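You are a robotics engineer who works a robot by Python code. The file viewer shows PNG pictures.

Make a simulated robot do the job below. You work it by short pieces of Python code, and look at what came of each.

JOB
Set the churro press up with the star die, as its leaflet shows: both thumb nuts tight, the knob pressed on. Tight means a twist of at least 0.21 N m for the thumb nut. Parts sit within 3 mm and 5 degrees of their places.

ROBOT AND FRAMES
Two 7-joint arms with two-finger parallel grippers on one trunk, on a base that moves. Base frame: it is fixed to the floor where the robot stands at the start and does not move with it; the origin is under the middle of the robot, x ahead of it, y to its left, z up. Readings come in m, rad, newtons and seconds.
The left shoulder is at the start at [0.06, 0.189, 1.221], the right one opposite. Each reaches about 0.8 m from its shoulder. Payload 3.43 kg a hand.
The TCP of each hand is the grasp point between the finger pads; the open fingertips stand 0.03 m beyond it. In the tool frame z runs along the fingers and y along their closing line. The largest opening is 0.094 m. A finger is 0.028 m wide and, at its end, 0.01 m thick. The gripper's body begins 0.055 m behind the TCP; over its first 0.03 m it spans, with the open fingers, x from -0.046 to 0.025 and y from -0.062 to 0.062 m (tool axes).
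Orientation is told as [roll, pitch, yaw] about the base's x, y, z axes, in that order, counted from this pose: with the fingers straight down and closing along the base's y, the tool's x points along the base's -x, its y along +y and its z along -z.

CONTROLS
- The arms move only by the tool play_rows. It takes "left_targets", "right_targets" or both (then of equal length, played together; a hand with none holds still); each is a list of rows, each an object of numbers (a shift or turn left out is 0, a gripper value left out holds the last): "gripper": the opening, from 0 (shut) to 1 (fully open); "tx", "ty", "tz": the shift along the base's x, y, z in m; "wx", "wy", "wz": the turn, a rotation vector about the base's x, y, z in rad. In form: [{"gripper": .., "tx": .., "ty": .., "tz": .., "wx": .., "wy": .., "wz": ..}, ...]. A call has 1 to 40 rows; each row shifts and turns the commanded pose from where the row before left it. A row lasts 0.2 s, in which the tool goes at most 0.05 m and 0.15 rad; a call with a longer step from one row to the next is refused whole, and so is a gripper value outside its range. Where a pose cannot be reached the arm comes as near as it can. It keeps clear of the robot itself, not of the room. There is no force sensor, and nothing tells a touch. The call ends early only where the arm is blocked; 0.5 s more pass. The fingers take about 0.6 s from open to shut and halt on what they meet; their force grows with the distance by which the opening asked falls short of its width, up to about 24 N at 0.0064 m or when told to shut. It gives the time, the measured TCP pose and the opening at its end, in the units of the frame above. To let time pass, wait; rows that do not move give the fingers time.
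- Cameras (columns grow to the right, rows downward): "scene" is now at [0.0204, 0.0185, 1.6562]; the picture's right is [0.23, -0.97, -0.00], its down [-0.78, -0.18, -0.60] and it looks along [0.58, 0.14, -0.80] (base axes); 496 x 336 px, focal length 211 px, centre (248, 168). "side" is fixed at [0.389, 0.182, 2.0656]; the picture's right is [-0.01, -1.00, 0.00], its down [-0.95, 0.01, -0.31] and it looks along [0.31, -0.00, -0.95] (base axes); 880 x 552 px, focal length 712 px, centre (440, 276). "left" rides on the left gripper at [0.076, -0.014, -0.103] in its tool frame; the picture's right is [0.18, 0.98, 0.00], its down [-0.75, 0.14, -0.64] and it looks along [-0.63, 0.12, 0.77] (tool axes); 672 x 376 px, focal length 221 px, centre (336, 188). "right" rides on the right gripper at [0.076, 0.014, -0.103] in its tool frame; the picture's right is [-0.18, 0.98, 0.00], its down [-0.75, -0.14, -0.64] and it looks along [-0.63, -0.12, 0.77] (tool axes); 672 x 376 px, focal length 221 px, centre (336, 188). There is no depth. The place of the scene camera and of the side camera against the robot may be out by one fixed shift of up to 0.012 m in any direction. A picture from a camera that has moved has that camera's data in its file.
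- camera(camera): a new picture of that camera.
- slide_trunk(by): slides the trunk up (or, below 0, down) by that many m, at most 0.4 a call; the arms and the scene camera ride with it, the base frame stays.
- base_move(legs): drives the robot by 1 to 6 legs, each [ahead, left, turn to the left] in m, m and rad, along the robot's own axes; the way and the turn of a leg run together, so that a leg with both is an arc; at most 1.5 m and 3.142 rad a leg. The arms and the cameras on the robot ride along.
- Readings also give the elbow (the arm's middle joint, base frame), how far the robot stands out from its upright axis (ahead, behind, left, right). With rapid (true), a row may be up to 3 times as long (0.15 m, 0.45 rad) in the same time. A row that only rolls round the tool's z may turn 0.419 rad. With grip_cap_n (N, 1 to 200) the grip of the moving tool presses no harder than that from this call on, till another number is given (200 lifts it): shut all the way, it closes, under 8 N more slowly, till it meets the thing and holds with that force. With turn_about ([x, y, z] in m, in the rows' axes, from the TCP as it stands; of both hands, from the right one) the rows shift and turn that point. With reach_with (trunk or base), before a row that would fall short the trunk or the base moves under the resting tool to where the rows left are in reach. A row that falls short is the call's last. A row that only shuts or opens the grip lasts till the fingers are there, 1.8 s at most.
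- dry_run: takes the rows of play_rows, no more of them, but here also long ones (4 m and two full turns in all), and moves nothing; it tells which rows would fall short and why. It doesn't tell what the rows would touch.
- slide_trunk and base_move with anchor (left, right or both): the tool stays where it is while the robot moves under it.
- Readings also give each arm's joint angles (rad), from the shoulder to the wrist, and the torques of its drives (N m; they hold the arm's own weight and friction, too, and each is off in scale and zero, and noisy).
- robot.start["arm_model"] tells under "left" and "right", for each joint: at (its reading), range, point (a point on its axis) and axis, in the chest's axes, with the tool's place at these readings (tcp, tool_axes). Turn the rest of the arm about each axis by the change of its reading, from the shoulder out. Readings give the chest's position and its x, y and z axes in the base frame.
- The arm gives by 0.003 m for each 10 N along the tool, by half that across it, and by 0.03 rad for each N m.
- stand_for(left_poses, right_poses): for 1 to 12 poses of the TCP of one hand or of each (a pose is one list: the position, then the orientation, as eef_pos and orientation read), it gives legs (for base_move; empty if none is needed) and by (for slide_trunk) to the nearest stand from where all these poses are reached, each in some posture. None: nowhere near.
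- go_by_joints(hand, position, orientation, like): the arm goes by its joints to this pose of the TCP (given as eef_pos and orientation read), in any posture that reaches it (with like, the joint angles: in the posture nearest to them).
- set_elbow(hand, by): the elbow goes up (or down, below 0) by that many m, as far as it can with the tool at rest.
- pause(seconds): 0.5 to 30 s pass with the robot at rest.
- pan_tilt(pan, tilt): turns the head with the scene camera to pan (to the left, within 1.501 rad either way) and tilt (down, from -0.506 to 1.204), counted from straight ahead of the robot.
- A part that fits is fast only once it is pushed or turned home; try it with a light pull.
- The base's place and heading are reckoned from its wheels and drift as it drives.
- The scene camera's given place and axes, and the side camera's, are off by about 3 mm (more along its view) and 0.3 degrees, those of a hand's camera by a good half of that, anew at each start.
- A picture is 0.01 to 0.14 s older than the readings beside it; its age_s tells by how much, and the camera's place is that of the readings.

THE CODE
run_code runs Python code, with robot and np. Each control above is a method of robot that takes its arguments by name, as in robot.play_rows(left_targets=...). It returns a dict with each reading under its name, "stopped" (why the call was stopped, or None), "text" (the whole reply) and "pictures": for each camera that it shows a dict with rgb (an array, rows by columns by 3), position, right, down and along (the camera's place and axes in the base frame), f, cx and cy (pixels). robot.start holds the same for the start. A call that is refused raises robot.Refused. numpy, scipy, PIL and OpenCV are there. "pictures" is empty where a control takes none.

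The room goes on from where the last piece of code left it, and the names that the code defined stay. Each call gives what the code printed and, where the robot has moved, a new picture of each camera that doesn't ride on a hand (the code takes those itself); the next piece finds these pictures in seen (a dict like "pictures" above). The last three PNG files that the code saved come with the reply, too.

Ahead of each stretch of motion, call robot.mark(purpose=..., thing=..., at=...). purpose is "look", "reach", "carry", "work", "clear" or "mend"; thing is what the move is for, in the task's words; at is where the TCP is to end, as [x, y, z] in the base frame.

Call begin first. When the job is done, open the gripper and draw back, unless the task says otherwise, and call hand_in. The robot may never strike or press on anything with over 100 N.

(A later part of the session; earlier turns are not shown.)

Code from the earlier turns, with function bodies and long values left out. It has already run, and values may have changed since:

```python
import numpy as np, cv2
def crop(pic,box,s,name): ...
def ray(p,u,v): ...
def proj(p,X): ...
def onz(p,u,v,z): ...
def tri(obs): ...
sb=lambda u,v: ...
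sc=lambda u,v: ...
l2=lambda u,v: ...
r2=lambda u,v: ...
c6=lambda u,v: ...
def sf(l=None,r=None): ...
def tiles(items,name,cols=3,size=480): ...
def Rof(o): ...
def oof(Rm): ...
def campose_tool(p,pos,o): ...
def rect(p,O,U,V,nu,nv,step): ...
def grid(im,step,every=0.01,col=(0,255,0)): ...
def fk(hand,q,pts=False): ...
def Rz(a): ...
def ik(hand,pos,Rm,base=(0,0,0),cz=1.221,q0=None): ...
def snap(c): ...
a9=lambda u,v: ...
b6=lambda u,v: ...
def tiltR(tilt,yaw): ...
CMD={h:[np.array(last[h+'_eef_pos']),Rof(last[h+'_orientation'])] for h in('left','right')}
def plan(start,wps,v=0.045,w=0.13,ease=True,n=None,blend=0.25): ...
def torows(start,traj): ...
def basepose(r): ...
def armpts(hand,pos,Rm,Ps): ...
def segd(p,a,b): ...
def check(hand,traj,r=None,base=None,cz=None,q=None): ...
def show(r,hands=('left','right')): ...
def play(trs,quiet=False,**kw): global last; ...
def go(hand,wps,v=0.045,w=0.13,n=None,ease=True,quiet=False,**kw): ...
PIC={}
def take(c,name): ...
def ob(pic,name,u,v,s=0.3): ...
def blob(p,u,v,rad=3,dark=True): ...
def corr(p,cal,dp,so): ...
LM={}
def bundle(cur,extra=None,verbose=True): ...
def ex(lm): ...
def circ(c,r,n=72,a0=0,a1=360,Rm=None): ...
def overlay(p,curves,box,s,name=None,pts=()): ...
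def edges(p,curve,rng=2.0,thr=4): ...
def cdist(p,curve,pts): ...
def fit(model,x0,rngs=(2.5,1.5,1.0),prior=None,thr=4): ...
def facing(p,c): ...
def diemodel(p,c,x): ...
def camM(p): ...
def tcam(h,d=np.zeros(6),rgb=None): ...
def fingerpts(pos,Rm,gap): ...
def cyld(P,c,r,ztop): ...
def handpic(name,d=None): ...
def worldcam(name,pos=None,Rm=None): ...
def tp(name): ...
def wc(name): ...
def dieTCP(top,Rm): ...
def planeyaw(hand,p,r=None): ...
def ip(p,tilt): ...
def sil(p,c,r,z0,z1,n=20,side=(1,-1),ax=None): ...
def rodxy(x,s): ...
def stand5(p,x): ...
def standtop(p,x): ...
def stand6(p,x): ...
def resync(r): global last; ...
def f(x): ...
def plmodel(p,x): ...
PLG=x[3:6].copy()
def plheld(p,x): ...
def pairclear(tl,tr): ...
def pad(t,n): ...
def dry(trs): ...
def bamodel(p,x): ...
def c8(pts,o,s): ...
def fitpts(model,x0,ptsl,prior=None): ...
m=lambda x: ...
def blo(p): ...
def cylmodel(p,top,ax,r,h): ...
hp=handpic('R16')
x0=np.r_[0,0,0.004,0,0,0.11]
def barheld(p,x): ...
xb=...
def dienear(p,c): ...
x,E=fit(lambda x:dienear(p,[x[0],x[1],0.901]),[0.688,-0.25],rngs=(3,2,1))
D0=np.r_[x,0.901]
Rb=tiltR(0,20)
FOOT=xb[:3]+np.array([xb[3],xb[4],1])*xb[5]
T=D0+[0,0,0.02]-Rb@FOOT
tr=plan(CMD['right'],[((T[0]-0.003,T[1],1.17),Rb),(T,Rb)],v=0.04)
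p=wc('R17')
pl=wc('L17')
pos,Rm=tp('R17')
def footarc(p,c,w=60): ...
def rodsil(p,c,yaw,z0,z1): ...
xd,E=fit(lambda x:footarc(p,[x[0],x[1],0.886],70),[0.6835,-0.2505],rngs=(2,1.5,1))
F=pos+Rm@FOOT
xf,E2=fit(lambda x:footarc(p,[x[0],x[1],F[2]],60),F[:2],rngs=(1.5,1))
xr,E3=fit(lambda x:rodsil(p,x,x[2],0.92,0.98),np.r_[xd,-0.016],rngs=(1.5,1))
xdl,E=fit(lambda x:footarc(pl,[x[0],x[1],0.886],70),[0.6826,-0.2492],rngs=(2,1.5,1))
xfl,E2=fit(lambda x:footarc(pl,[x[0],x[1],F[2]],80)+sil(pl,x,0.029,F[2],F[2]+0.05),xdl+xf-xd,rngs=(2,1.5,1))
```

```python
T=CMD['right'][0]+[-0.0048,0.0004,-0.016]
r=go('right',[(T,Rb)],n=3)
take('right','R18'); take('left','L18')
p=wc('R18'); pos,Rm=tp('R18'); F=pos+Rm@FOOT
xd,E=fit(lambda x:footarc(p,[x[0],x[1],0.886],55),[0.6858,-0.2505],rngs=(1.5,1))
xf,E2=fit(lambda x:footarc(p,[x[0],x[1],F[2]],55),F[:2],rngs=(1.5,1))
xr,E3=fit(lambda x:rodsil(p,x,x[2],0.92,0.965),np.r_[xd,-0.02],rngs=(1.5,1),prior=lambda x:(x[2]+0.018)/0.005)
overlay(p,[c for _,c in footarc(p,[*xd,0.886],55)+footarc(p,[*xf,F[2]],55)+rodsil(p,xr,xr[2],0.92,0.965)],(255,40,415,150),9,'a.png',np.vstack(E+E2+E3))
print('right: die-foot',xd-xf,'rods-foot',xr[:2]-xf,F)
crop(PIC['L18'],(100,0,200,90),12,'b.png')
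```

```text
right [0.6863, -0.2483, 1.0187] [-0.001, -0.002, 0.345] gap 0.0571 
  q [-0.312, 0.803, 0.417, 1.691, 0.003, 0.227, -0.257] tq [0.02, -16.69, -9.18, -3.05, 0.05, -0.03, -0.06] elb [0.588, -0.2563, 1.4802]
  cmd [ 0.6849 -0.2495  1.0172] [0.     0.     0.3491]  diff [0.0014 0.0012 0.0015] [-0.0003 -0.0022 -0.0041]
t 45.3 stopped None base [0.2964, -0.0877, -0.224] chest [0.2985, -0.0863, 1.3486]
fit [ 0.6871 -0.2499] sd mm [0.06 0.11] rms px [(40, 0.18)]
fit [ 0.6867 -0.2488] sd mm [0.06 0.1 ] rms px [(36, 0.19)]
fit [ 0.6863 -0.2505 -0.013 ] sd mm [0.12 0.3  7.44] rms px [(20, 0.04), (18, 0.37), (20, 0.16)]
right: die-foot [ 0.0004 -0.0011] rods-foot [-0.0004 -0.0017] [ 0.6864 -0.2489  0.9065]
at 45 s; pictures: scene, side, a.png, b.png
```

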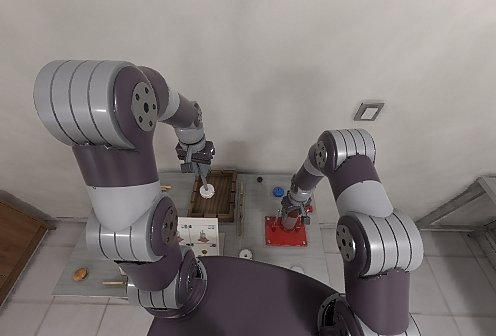

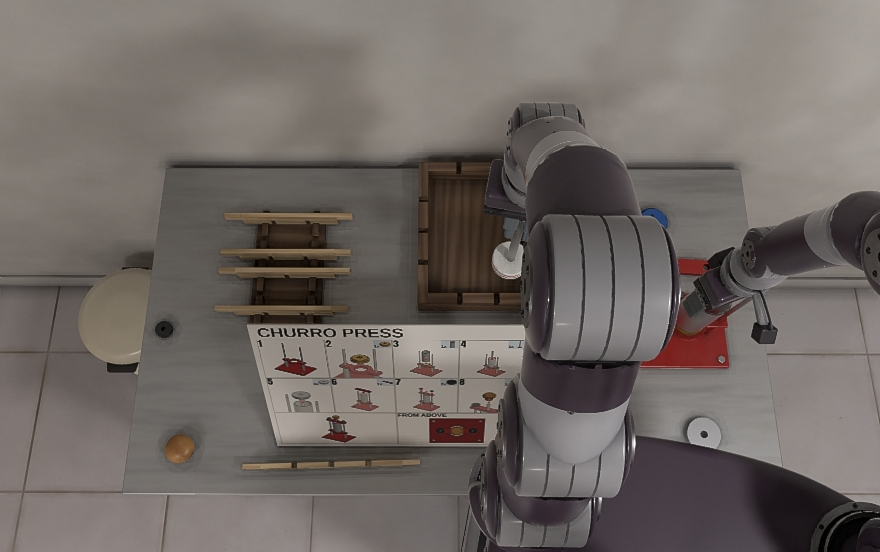

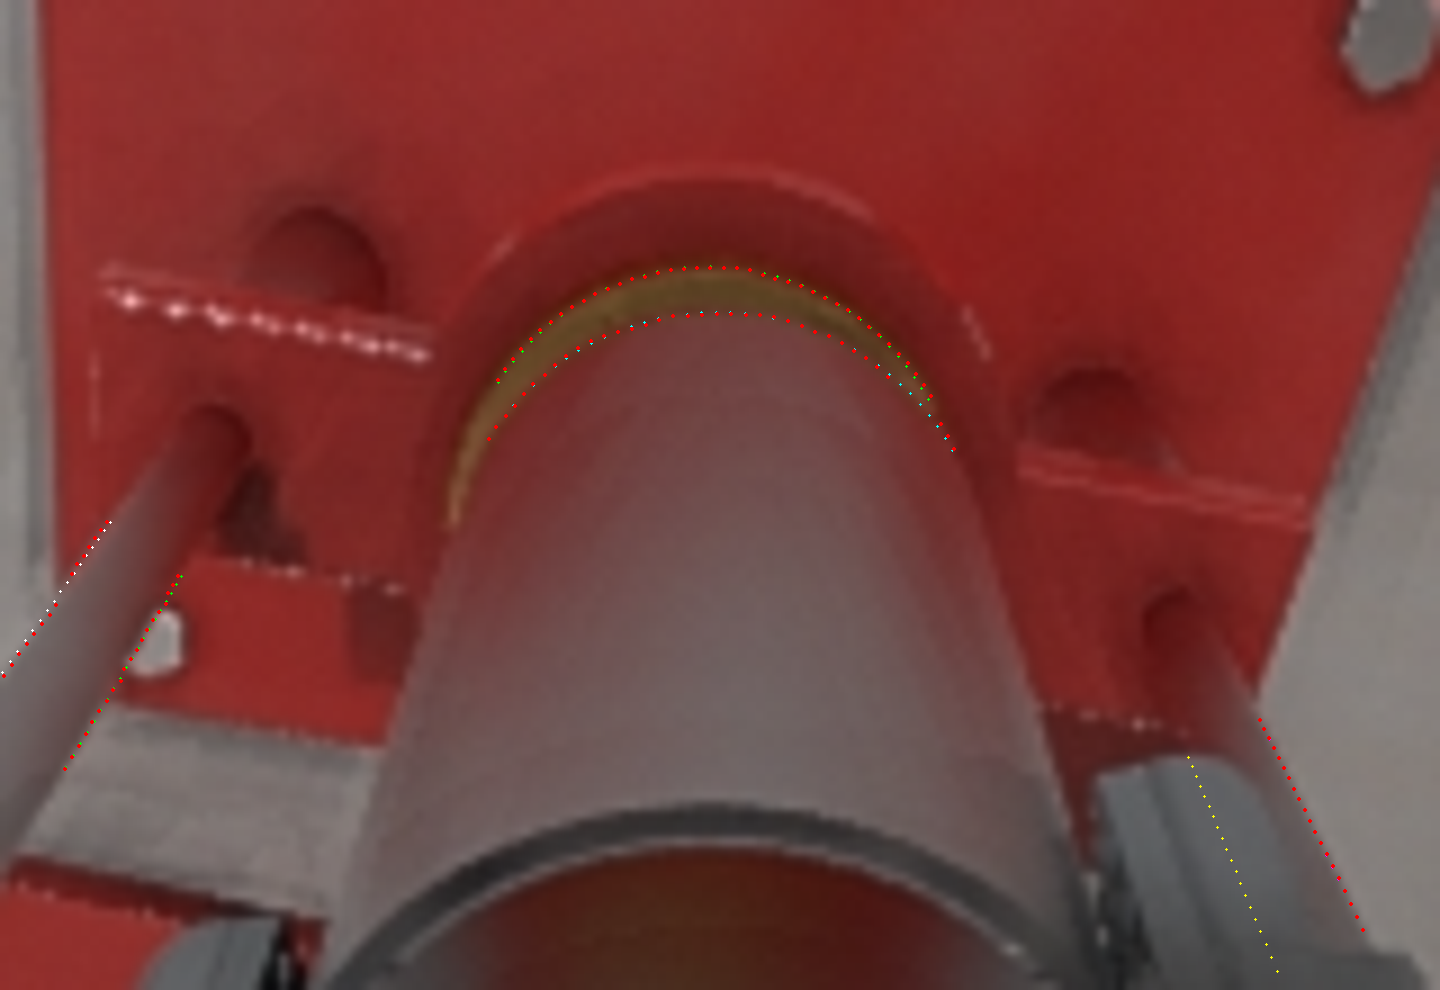

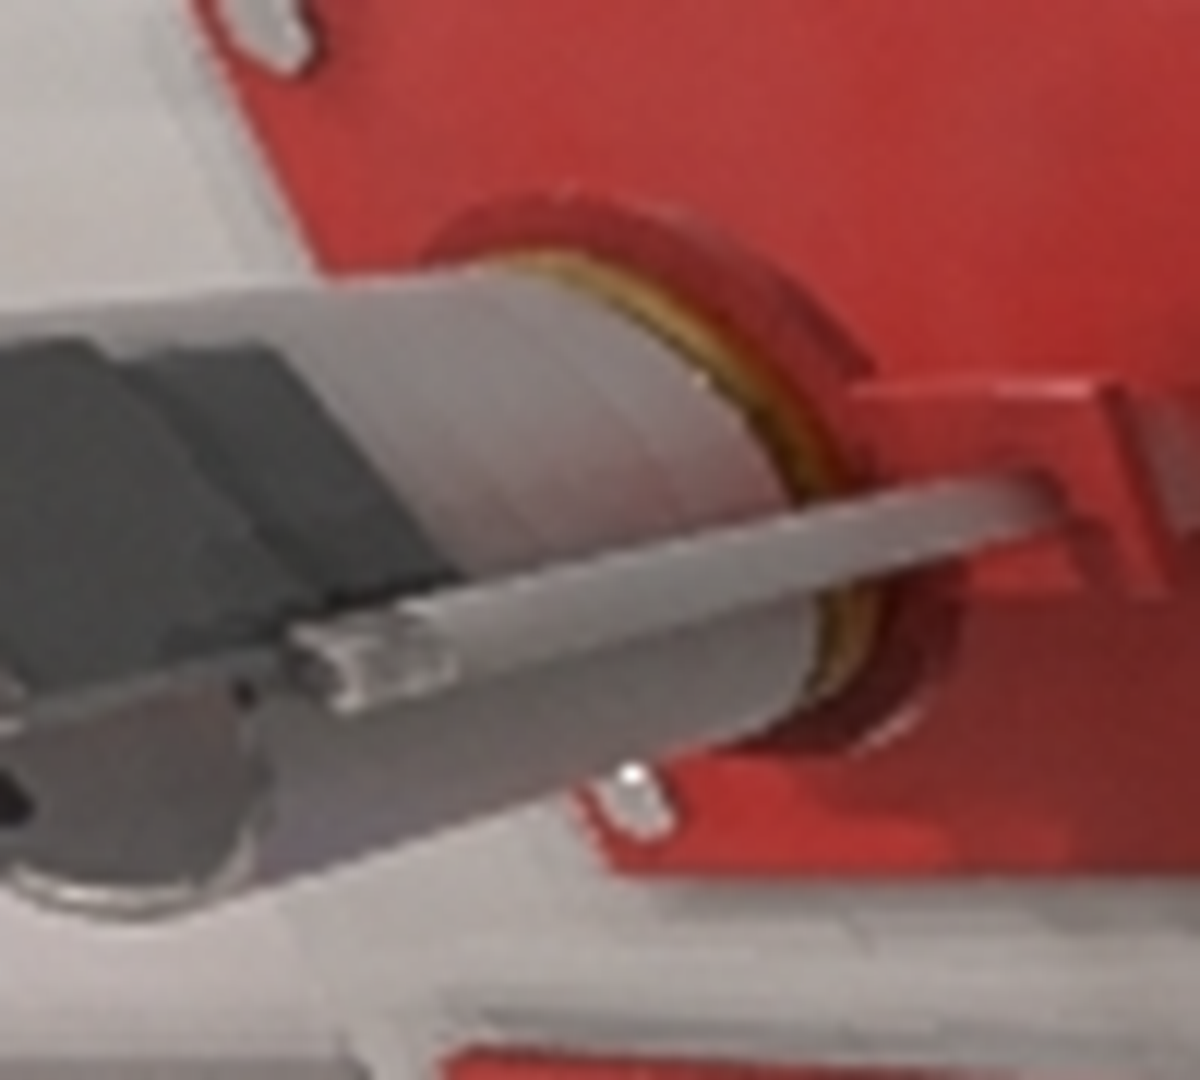

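```python
T=CMD['right'][0]+[0.0,-0.0011,-0.011]
r=go('right',[(T+[0,0,0.008],Rb),(T,Rb)],n=4)
take('right','R19'); take('left','L19')
crop(PIC['R19'],(255,40,415,220),6,'a.png')
crop(PIC['L19'],(100,0,200,90),12,'b.png')
pl=wc('L19')
for z in(0.895,0.901): print(z,proj(pl,[0.685,-0.25+0.029,z]))
```

```text
right [0.6836, -0.2514, 1.0081] [-0.001, -0.004, 0.345] gap 0.0571 
  q [-0.307, 0.831, 0.426, 1.674, 0.005, 0.206, -0.262] tq [-0.31, -15.56, -8.55, -2.37, 0.2, 0.14, -0.15] elb [0.5909, -0.2598, 1.4715]
  cmd [ 0.6849 -0.2506  1.0062] [0.     0.     0.3491]  diff [-0.0013 -0.0008  0.0019] [ 0.0004 -0.0041 -0.0041]
t 46.4 stopped None base [0.2964, -0.0877, -0.224] chest [0.2986, -0.0864, 1.3486]
0.895 [167.786   40.9215]
0.901 [165.8039  41.355 ]
at 46 s; pictures: scene, side, a.png, b.png
```

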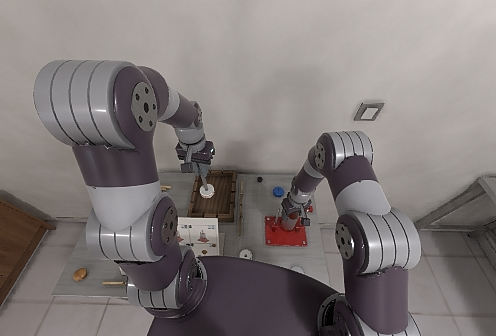

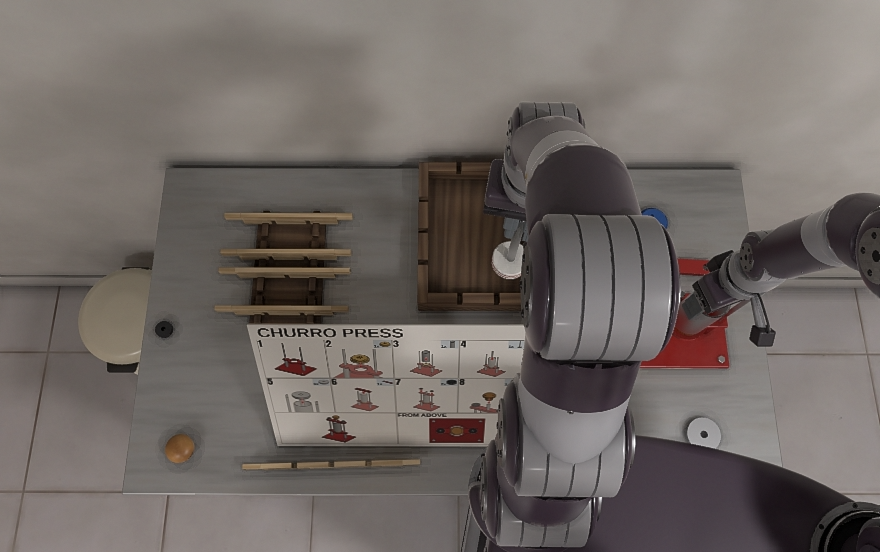

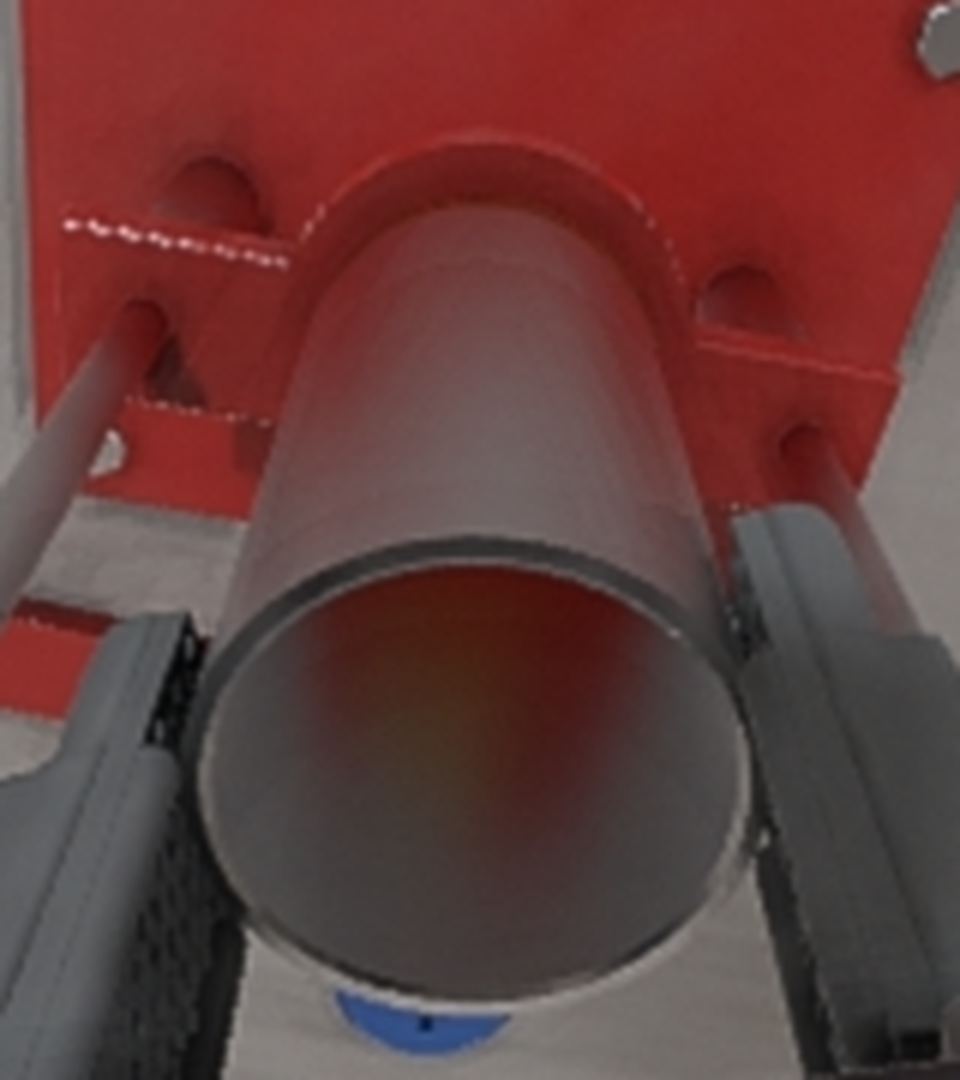

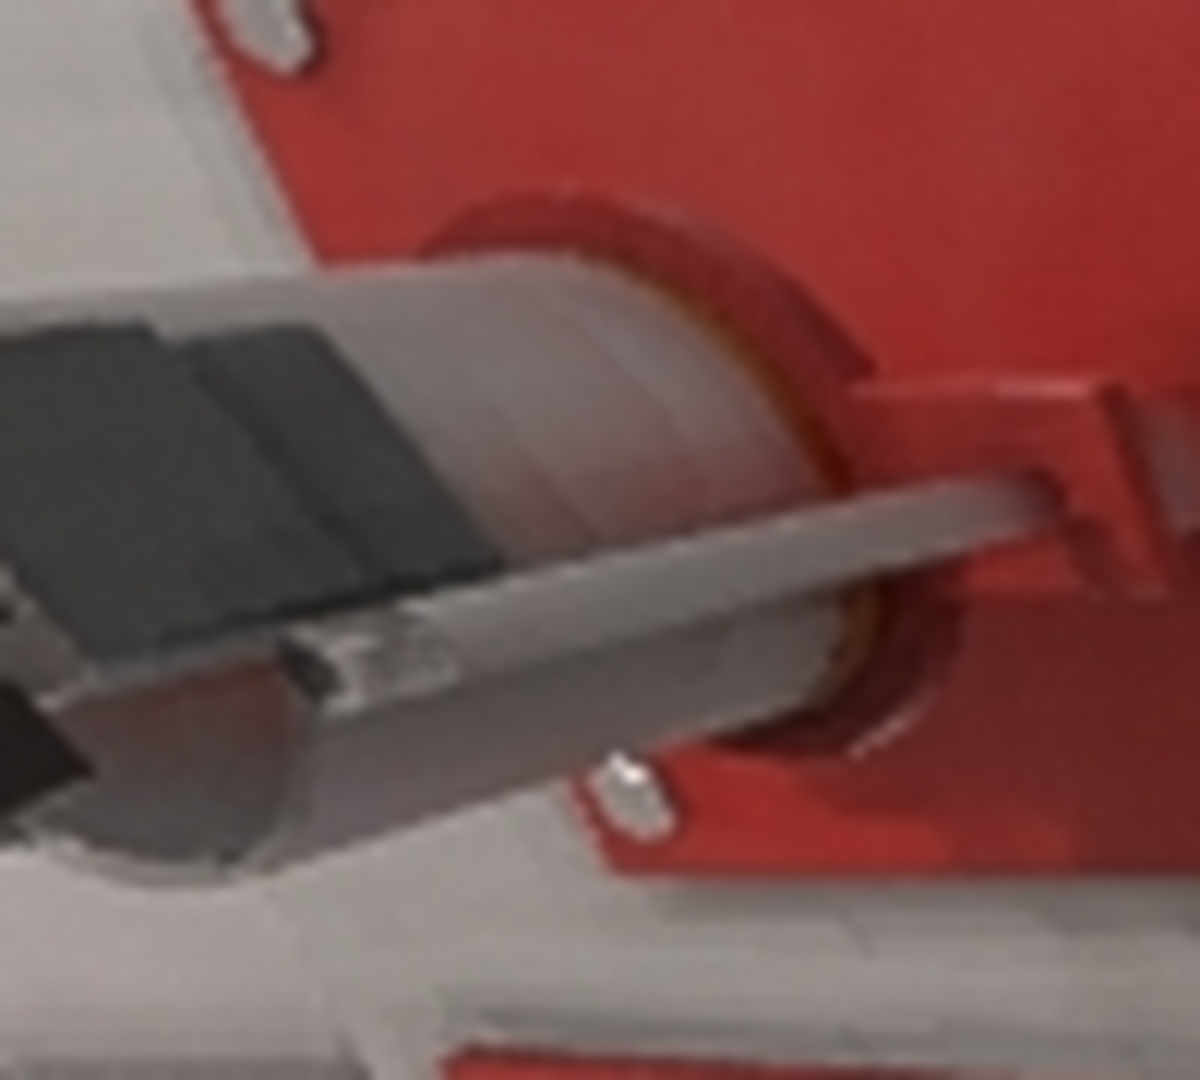

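```python
CEN=np.array([0.685,-0.2505,0.0]); RODS=[((CEN[0]+s*0.001,CEN[1]+s*0.056,0.87),(CEN[0]+s*0.001,CEN[1]+s*0.056,1.04)) for s in(1,-1)]
CAP=np.array([0.498,-0.281,0.813])
Rl=tiltR(0,-45)
for yaw in(0,20,45):
    Rc=tiltR(0,yaw)
    tr=plan(CMD['right'],[(CMD['right'][0]+[0,0,0.09],Rb),((0.52,-0.30,1.09),Rc),(CAP+[0,0,0.07],Rc)])
    tl=[(CMD['left'][0],CMD['left'][1],None)]*5+plan(CMD['left'],[((0.69,-0.20,1.23),Rl),((CEN[0],CEN[1],1.17),Rl),((CEN[0],CEN[1],1.05),Rl)])
    print(yaw,pairclear(tl,tr)); dry({'left':tl,'right':tr})
q=check('right',tr)
```

```text
0 [0.225, 0.221, 0.222, 0.241, 0.252, 0.252, 0.227, 0.188, 0.138, 0.078, 0.03, -0.001, -0.005, -0.009, -0.014, -0.014, -0.013]
left hand would fall short: row 15, 16, 17 (row 15: the arm would meet the other arm; short by 0.036 m and 0.0 rad; no clear posture reaches the last pose from here; it does with the base 0.1 m ahead and 0.0 to the left; with reach_with the robot looks for a place from which the rows are in reach)
20 [0.225, 0.221, 0.222, 0.239, 0.252, 0.252, 0.227, 0.188, 0.138, 0.078, 0.03, -0.001, -0.005, -0.009, -0.014, -0.014, -0.013]
left hand would fall short: row 15, 16, 17 (row 15: the arm would meet the other arm; short by 0.024 m and 0.0 rad; no clear posture reaches the last pose from here; it does with the base 0.1 m ahead and 0.0 to the left; with reach_with the robot looks for a place from which the rows are in reach)
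45 [0.225, 0.221, 0.222, 0.239, 0.252, 0.252, 0.227, 0.188, 0.138, 0.078, 0.03, -0.001, -0.005, -0.009, -0.014, -0.014, -0.013]
left hand would fall short: row 15, 16, 17 (row 15: the arm would meet the other arm; short by 0.021 m and 0.0 rad; no clear posture reaches the last pose from here; it does with the base 0.1 m ahead and 0.0 to the left; with reach_with the robot looks for a place from which the rows are in reach)
[ 0.685 -0.251  1.03 ] [-0.31  0.78  0.41  1.7   0.    0.25 -0.26] err 0.000 0.00 rod 0.042 body elb [ 0.58 -0.26  1.49] minz 1.085
[ 0.682 -0.251  1.071] [-0.31  0.66  0.39  1.78  0.    0.31 -0.26] err 0.000 0.00 rod 0.083 body elb [ 0.57 -0.26  1.52] minz 1.126
[ 0.661 -0.258  1.092] [-0.3   0.56  0.4   1.88  0.    0.3  -0.33] err 0.000 0.00 rod 0.104 body elb [ 0.55 -0.27  1.55] minz 1.147
[ 0.621 -0.27   1.094] [-0.27  0.48  0.45  2.02  0.    0.2  -0.47] err 0.000 0.00 rod 0.105 body elb [ 0.53 -0.27  1.56] minz 1.149
[ 0.581 -0.282  1.091] [-0.23  0.41  0.52  2.14  0.    0.08 -0.62] err 0.000 0.00 rod 0.106 body elb [ 0.52 -0.28  1.56] minz 1.146
[ 0.549 -0.29   1.078] [-0.2   0.4   0.59  2.2  -0.   -0.05 -0.76] err 0.000 0.00 rod 0.106 body elb [ 0.53 -0.29  1.55] minz 1.133
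[ 0.526 -0.294  1.054] [-0.18  0.44  0.67  2.21 -0.   -0.18 -0.83] err 0.000 0.00 rod 0.103 body elb [ 0.54 -0.29  1.53] minz 1.109
[ 0.513 -0.293  1.02 ] [-0.18  0.55  0.75  2.14 -0.   -0.3  -0.83] err 0.000 0.00 rod 0.097 body elb [ 0.56 -0.3   1.49] minz 1.075
[ 0.508 -0.29   0.977] [-0.19  0.7   0.81  2.02 -0.   -0.38 -0.82] err 0.000 0.00 rod 0.096 body elb [ 0.58 -0.29  1.45] minz 1.032
[ 0.503 -0.286  0.933] [-0.21  0.86  0.84  1.88 -0.   -0.44 -0.8 ] err 0.000 0.00 rod 0.101 body elb [ 0.59 -0.29  1.4 ] minz 0.988
[ 0.5   -0.282  0.898] [-0.23  0.99  0.85  1.77 -0.   -0.47 -0.78] err 0.000 0.00 rod 0.105 body elb [ 0.59 -0.28  1.36] minz 0.953
[ 0.498 -0.281  0.883] [-0.24  1.05  0.85  1.72 -0.   -0.48 -0.77] err 0.000 0.00 rod 0.107 body elb [ 0.59 -0.28  1.34] minz 0.938
at 46 s; pictures: scene, side
```

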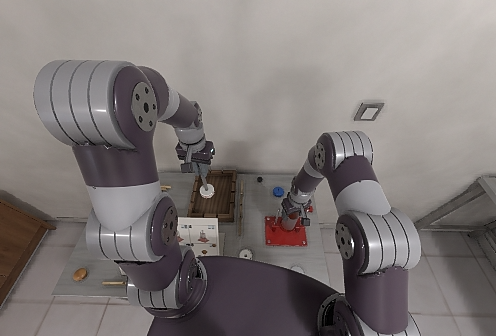

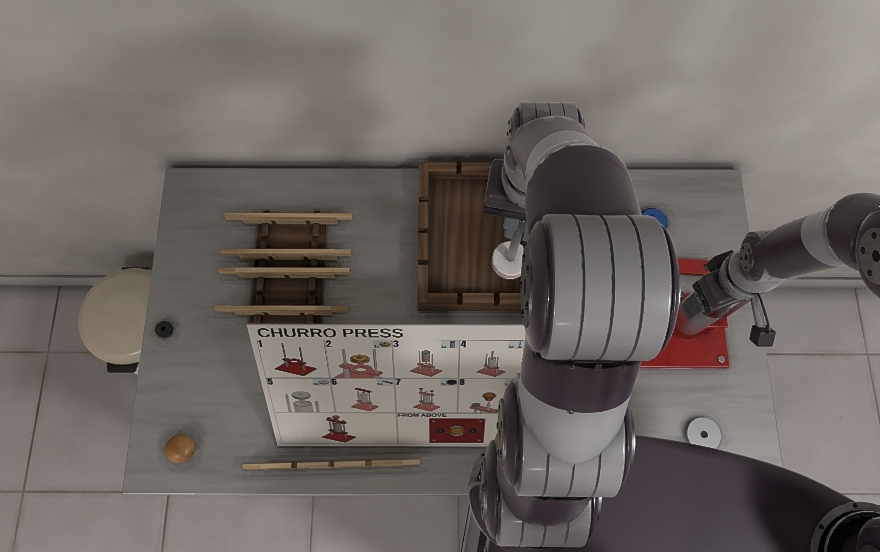

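```python
hp=handpic('L16')
def plheldT(p,x):
    """x: disc top centre in the tool frame, axis tilt x,y"""
    c=np.array(x[:3]); ax=np.array([x[3],x[4],1.0]); Rm,line,b=cylmodel(p,c,ax,PLG[1],0)
    return [(p,circ(c,PLG[0],20,100,140,Rm)),(p,circ(c,PLG[0],20,220,260,Rm)),(p,circ(c,PLG[0],15,60,100,Rm)),(p,circ(c,PLG[0],15,260,300,Rm)),(p,line(1,-0.085,-0.03)),(p,line(-1,-0.085,-0.03))]
xp,E=fit(lambda x:plheldT(hp,x),np.r_[0.0024,0.0001,0.1274,0,0],rngs=(1.5,1),prior=lambda x:[x[3]/0.004,(x[2]-0.128)/0.001])
PD=xp[:3].copy()
Tl=np.array([CEN[0],CEN[1],1.005+0.018+0.02])-Rl@PD
tr=[(CMD['right'][0],Rb,0.72)]+plan(CMD['right'],[(CMD['right'][0]+[0,0,0.085],Rb),((0.57,-0.47,1.09),tiltR(0,0),0.85)])
tl=[(CMD['left'][0],CMD['left'][1],None)]*5+plan(CMD['left'],[((Tl[0],Tl[1]+0.01,1.245),Rl),(Tl,Rl)])
print(np.round([t[0] for t in tl],3)); print(np.round([t[0] for t in tr],3))
pc_=pairclear(tl+[(Tl-[0,0,0.125],Rl,None)],tr); print(pc_)
ok=dry({'left':tl+[(Tl-[0,0,0.125],Rl,None)],'right':tr})
```

```text
fit [ 0.003  -0.0002  0.1254 -0.0049 -0.0011] sd mm [0.18 0.06 0.39 6.27 1.77] rms px [(20, 0.13), (20, 0.08), (15, 0.09), (15, 0.1), (20, 0.28), (19, 0.31)]
[[ 0.716  0.074  1.26 ]
 [ 0.716  0.074  1.26 ]
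 [ 0.716  0.074  1.26 ]
 [ 0.716  0.074  1.26 ]
 [ 0.716  0.074  1.26 ]
 [ 0.713  0.049  1.259]
 [ 0.709  0.004  1.257]
 [ 0.705 -0.041  1.255]
 [ 0.701 -0.086  1.253]
 [ 0.697 -0.132  1.25 ]
 [ 0.693 -0.177  1.248]
 [ 0.689 -0.22   1.244]
 [ 0.687 -0.245  1.219]
 [ 0.687 -0.25   1.184]
 [ 0.687 -0.252  1.168]]
[[ 0.685 -0.251  1.006]
 [ 0.685 -0.251  1.03 ]
 [ 0.683 -0.254  1.07 ]
 [ 0.672 -0.274  1.089]
 [ 0.653 -0.311  1.091]
 [ 0.633 -0.349  1.091]
 [ 0.613 -0.388  1.09 ]
 [ 0.593 -0.426  1.09 ]
 [ 0.577 -0.457  1.09 ]
 [ 0.57  -0.47   1.09 ]]
[0.226, 0.225, 0.223, 0.236, 0.272, 0.287, 0.282, 0.278, 0.266, 0.237, 0.195, 0.156, 0.124, 0.105, 0.1, 0.099]
every row is in reach
at 46 s; pictures: scene, side
```

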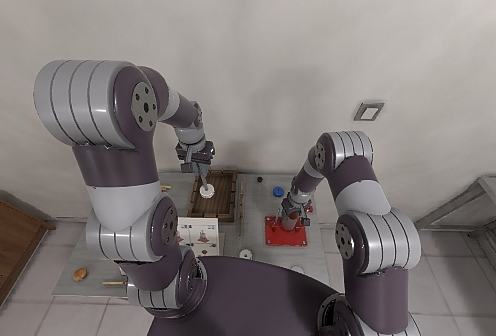

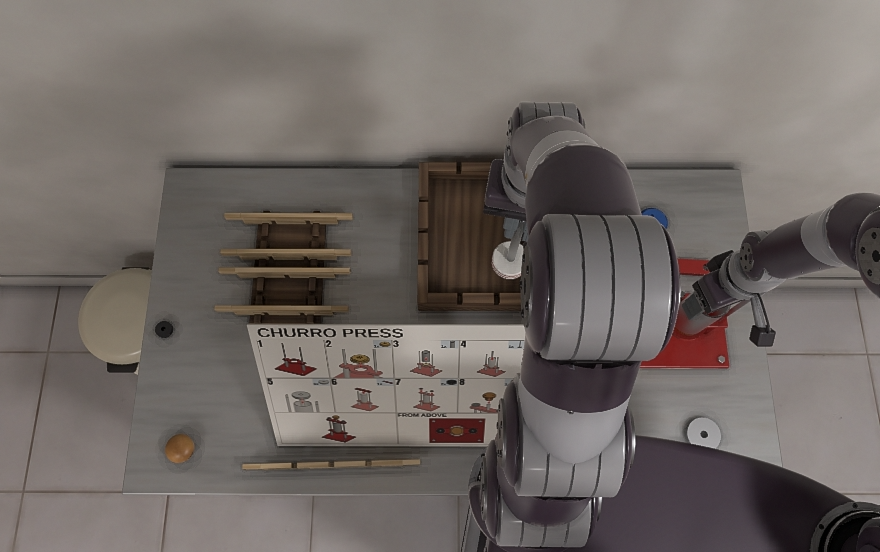

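```python
tr=[(CMD['right'][0],Rb,0.72)]+plan(CMD['right'],[(CMD['right'][0]+[0,0,0.11],Rb),((0.57,-0.47,1.10),tiltR(0,0),0.85)])
robot.mark(purpose='clear',thing='barrel',at=[0.57,-0.47,1.10])
play({'right':tr[:1]},quiet=True)
robot.mark(purpose='carry',thing='plunger',at=[Tl[0],Tl[1],1.046])
r=play({'left':tl[1:],'right':tr[1:]})
take('left','L20'); take('right','R20')
crop(PIC['L20'],(270,30,410,150),9,'a.png'); crop(PIC['R20'],(0,0,672,376),2,'b.png')
```

```text
left [0.6896, -0.2499, 1.1682] [0.005, -0.001, -0.784] gap 0.0116 
  q [-0.632, 0.709, 0.079, 1.644, -0.007, 0.709, 0.073] tq [0.16, -10.17, -8.06, -3.76, -0.05, 0.18, 0.12] elb [0.5541, -0.0974, 1.5585]
  cmd [ 0.6873 -0.2525  1.1684] [ 0.      0.     -0.7854]  diff [ 0.0023  0.0026 -0.0002] [ 0.0028 -0.0042  0.0014]
right [0.5688, -0.4701, 1.1017] [-0.004, -0.001, 0.002] gap 0.0804 
  q [0.41, 0.445, 0.461, 1.995, -0.003, 0.234, -0.625] tq [0.07, -12.35, -7.7, -2.51, 0.14, -0.02, -0.09] elb [0.4865, -0.4123, 1.5636]
  cmd [ 0.57 -0.47  1.1 ] [ 0.  0. -0.]  diff [-0.0012 -0.0001  0.0017] [-0.004 -0.001  0.002]
t 51.2 stopped None base [0.2964, -0.0877, -0.224] chest [0.2969, -0.0895, 1.3485]
at 51 s; pictures: scene, side, a.png, b.png
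```

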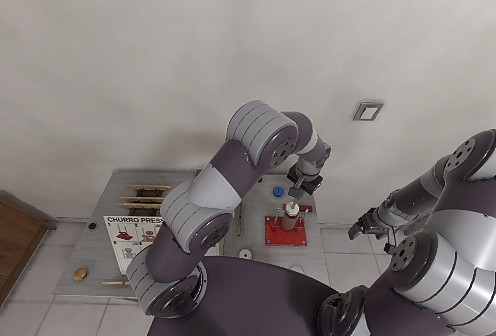

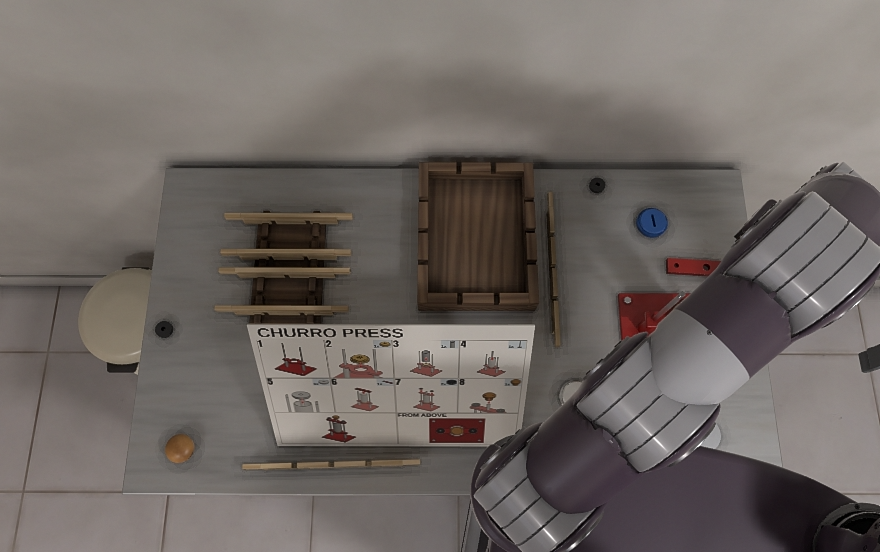

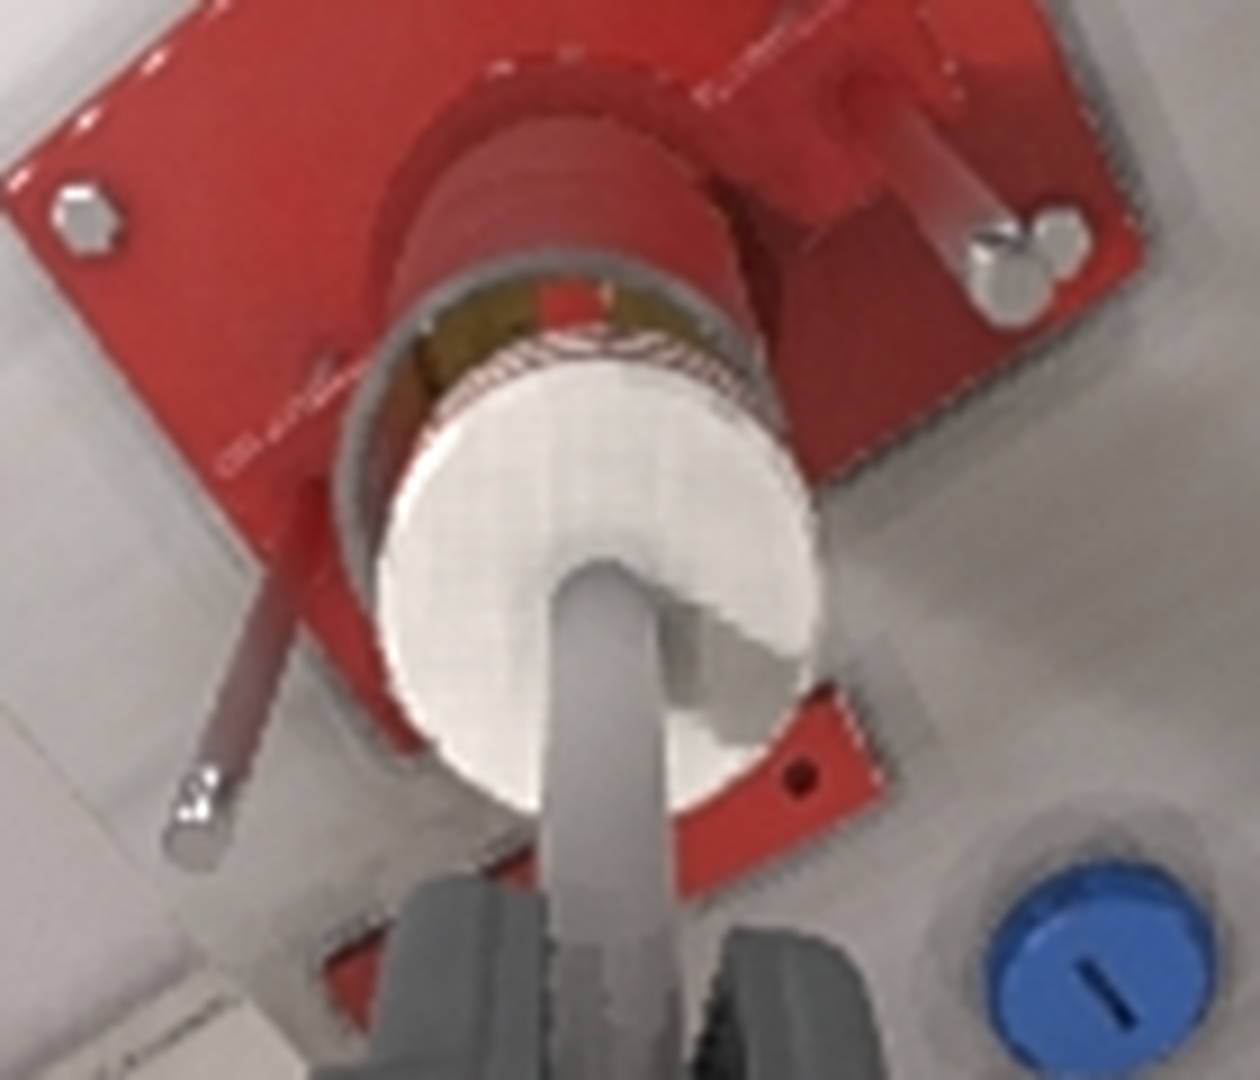

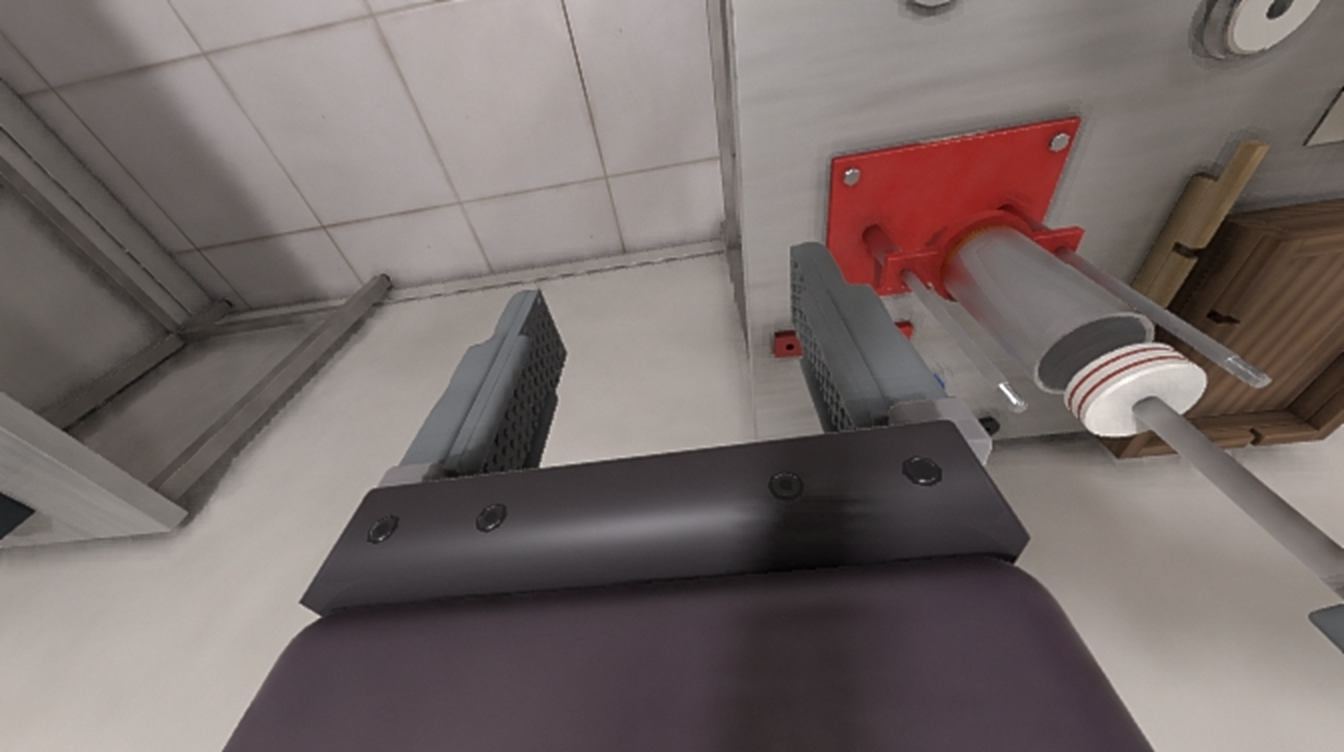

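```python
def shifted(p,d): return dict(p,position=p['position']+d)
def plbar(x,pl,pr,zb=1.005):
    B=np.r_[x[0],x[1],zb]; D=np.array(x[2:5]); l=shifted(pl,x[5:8]); r=shifted(pr,x[8:11]); rd=x[11]
    a=facing(l,B); o=[(l,circ(B,0.029,40,a-85,a+50)),(l,circ(D,rd,15,a+80,a+140)),(l,circ(D,rd,15,a-140,a-90)),(l,circ(D,rd,20,a-50,a+50))]
    a=facing(r,B); o+=sil(r,B,0.029,zb-0.07,zb-0.005)+sil(r,D,0.006,D[2]+0.03,D[2]+0.07)+[(r,circ(D,rd,15,a+90,a+140)),(r,circ(D,rd,15,a-140,a-90))]
    return o
pl,pr=wc('L20'),wc('R20')
L_=lambda pts:c8(pts,(270,30),9)
B0=onz(pl,*L_([(565,490)])[0],1.005); D0=tp('L20')[0]+tp('L20')[1]@PD; print(B0,D0)
x0=np.r_[0.6855,-0.2505,D0,np.zeros(6),0.0252]
overlay(pl,[c for p_,c in plbar(x0,pl,pr)[:4]],(290,40,390,140),9,'a.png'); overlay(pr,[c for p_,c in plbar(x0,pl,pr)[4:]],(460,100,672,260),6,'b.png')
```

```text
[ 0.6835 -0.2498  1.005 ] [ 0.6879 -0.2476  1.0428]
at 51 s; pictures: a.png, b.png
```

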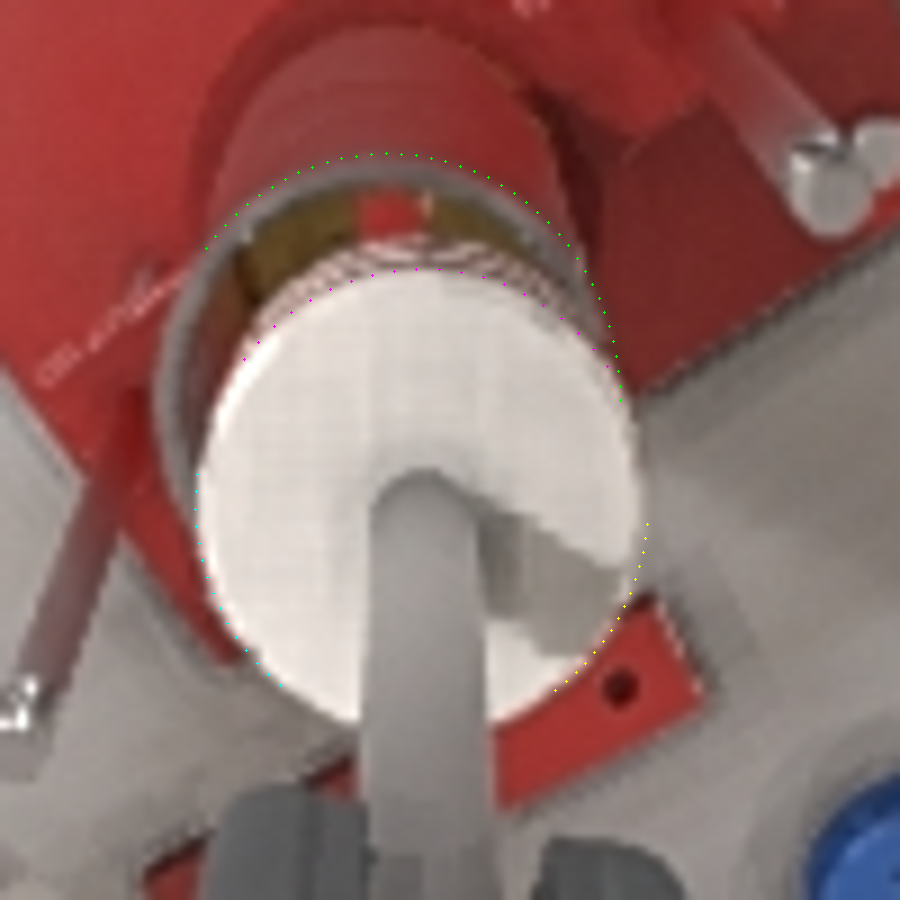

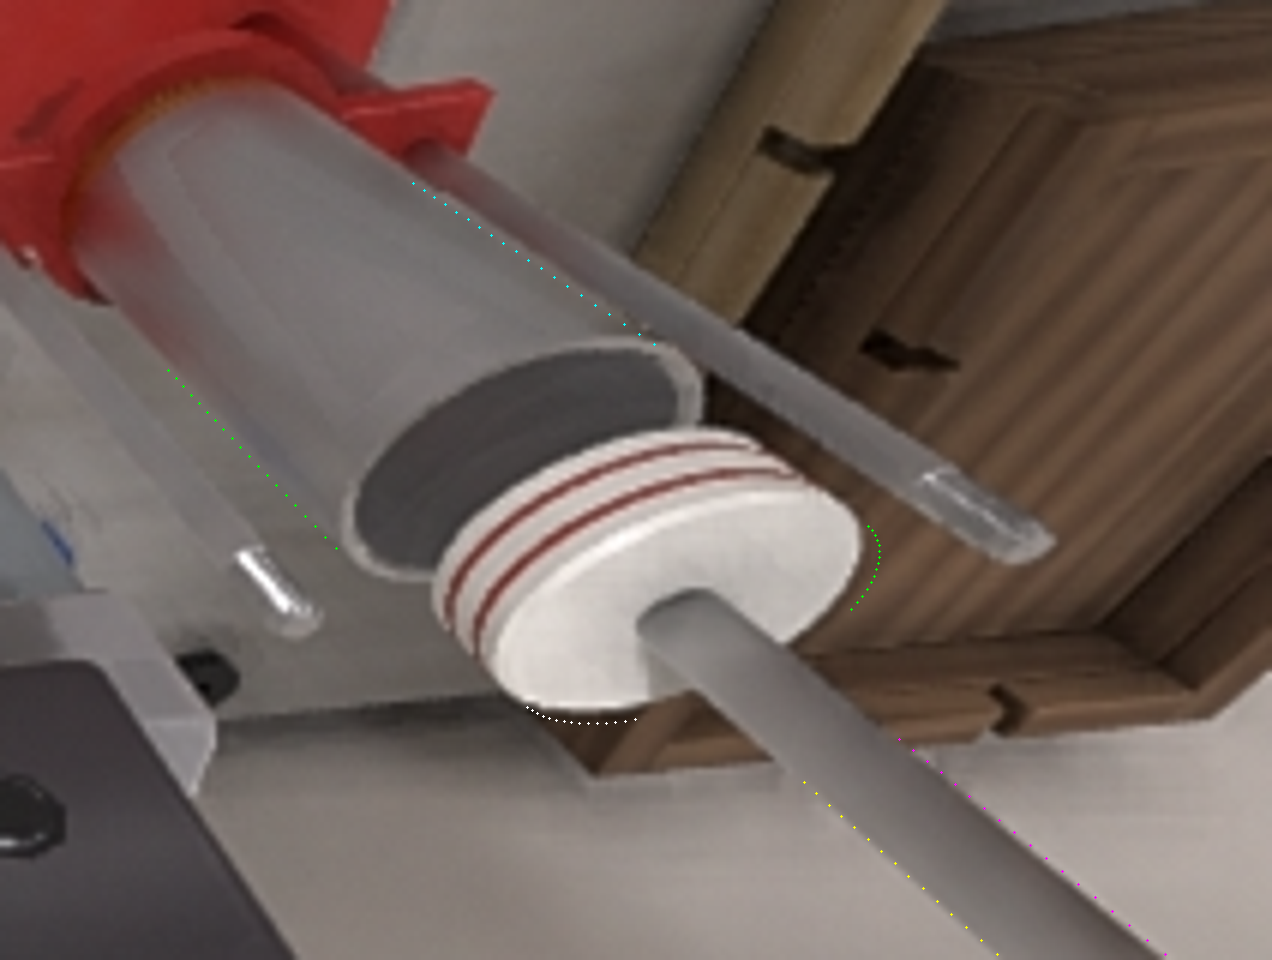

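```python
def plbar(x,pl,pr,zb=1.005):
    B=np.r_[x[0],x[1],zb]; D=np.array(x[2:5]); l=shifted(pl,x[5:8]); r=shifted(pr,x[8:11]); rd=x[11]
    a=facing(l,B); o=[(l,circ(B,0.029,40,a-85,a+50)),(l,circ(D,rd,15,a+80,a+140)),(l,circ(D,rd,15,a-140,a-90)),(l,circ(D,rd,20,a-50,a+50))]
    a=facing(r,B); o+=sil(r,B,0.029,zb-0.07,zb-0.005)+sil(r,D,0.006,D[2]+0.03,D[2]+0.07)+[(r,circ(D,rd,15,a+90,a+140)),(r,circ(D,rd,15,a-140,a-90)),(r,circ(B,x[12],40,a-100,a+100))]
    return o
x0=np.r_[0.6845,-0.251,D0[0],D0[1],1.0405,np.zeros(6),0.0252,0.027]
pri=lambda x:np.r_[x[5:11]/0.0015,(x[11]-0.0253)/0.0005]
x,E=fit(lambda x:plbar(x,pl,pr),x0,rngs=(2.5,1.5,1),prior=pri)
M=plbar(x,pl,pr)
overlay(M[0][0],[c for p_,c in M[:4]],(290,40,390,140),9,'a.png',np.vstack(E[:4])); overlay(M[4][0],[c for p_,c in M[4:]],(460,100,672,260),6,'b.png',np.vstack(E[4:]))
print('barrel-disc',x[:2]-x[2:4],'dz',x[4]-1.005); XP=x.copy()
```

```text
fit [ 0.6853 -0.2503  0.6893 -0.2478  1.0398 -0.0005  0.001   0.0032  0.0005 -0.001   0.0014  0.0258  0.0266] sd mm [1.16 1.39 1.17 1.39 0.24 1.16 1.4  0.74 1.16 1.4  0.5  0.08 0.15] rms px [(35, 0.21), (15, 0.17), (13, 0.3), (20, 0.22), (17, 0.39), (18, 0.34), (18, 0.21), (19, 0.36), (15, 0.21), (15, 0.31), (37, 0.22)]
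barrel-disc [-0.004  -0.0025] dz 0.03484442180056657
at 51 s; pictures: a.png, b.png
```

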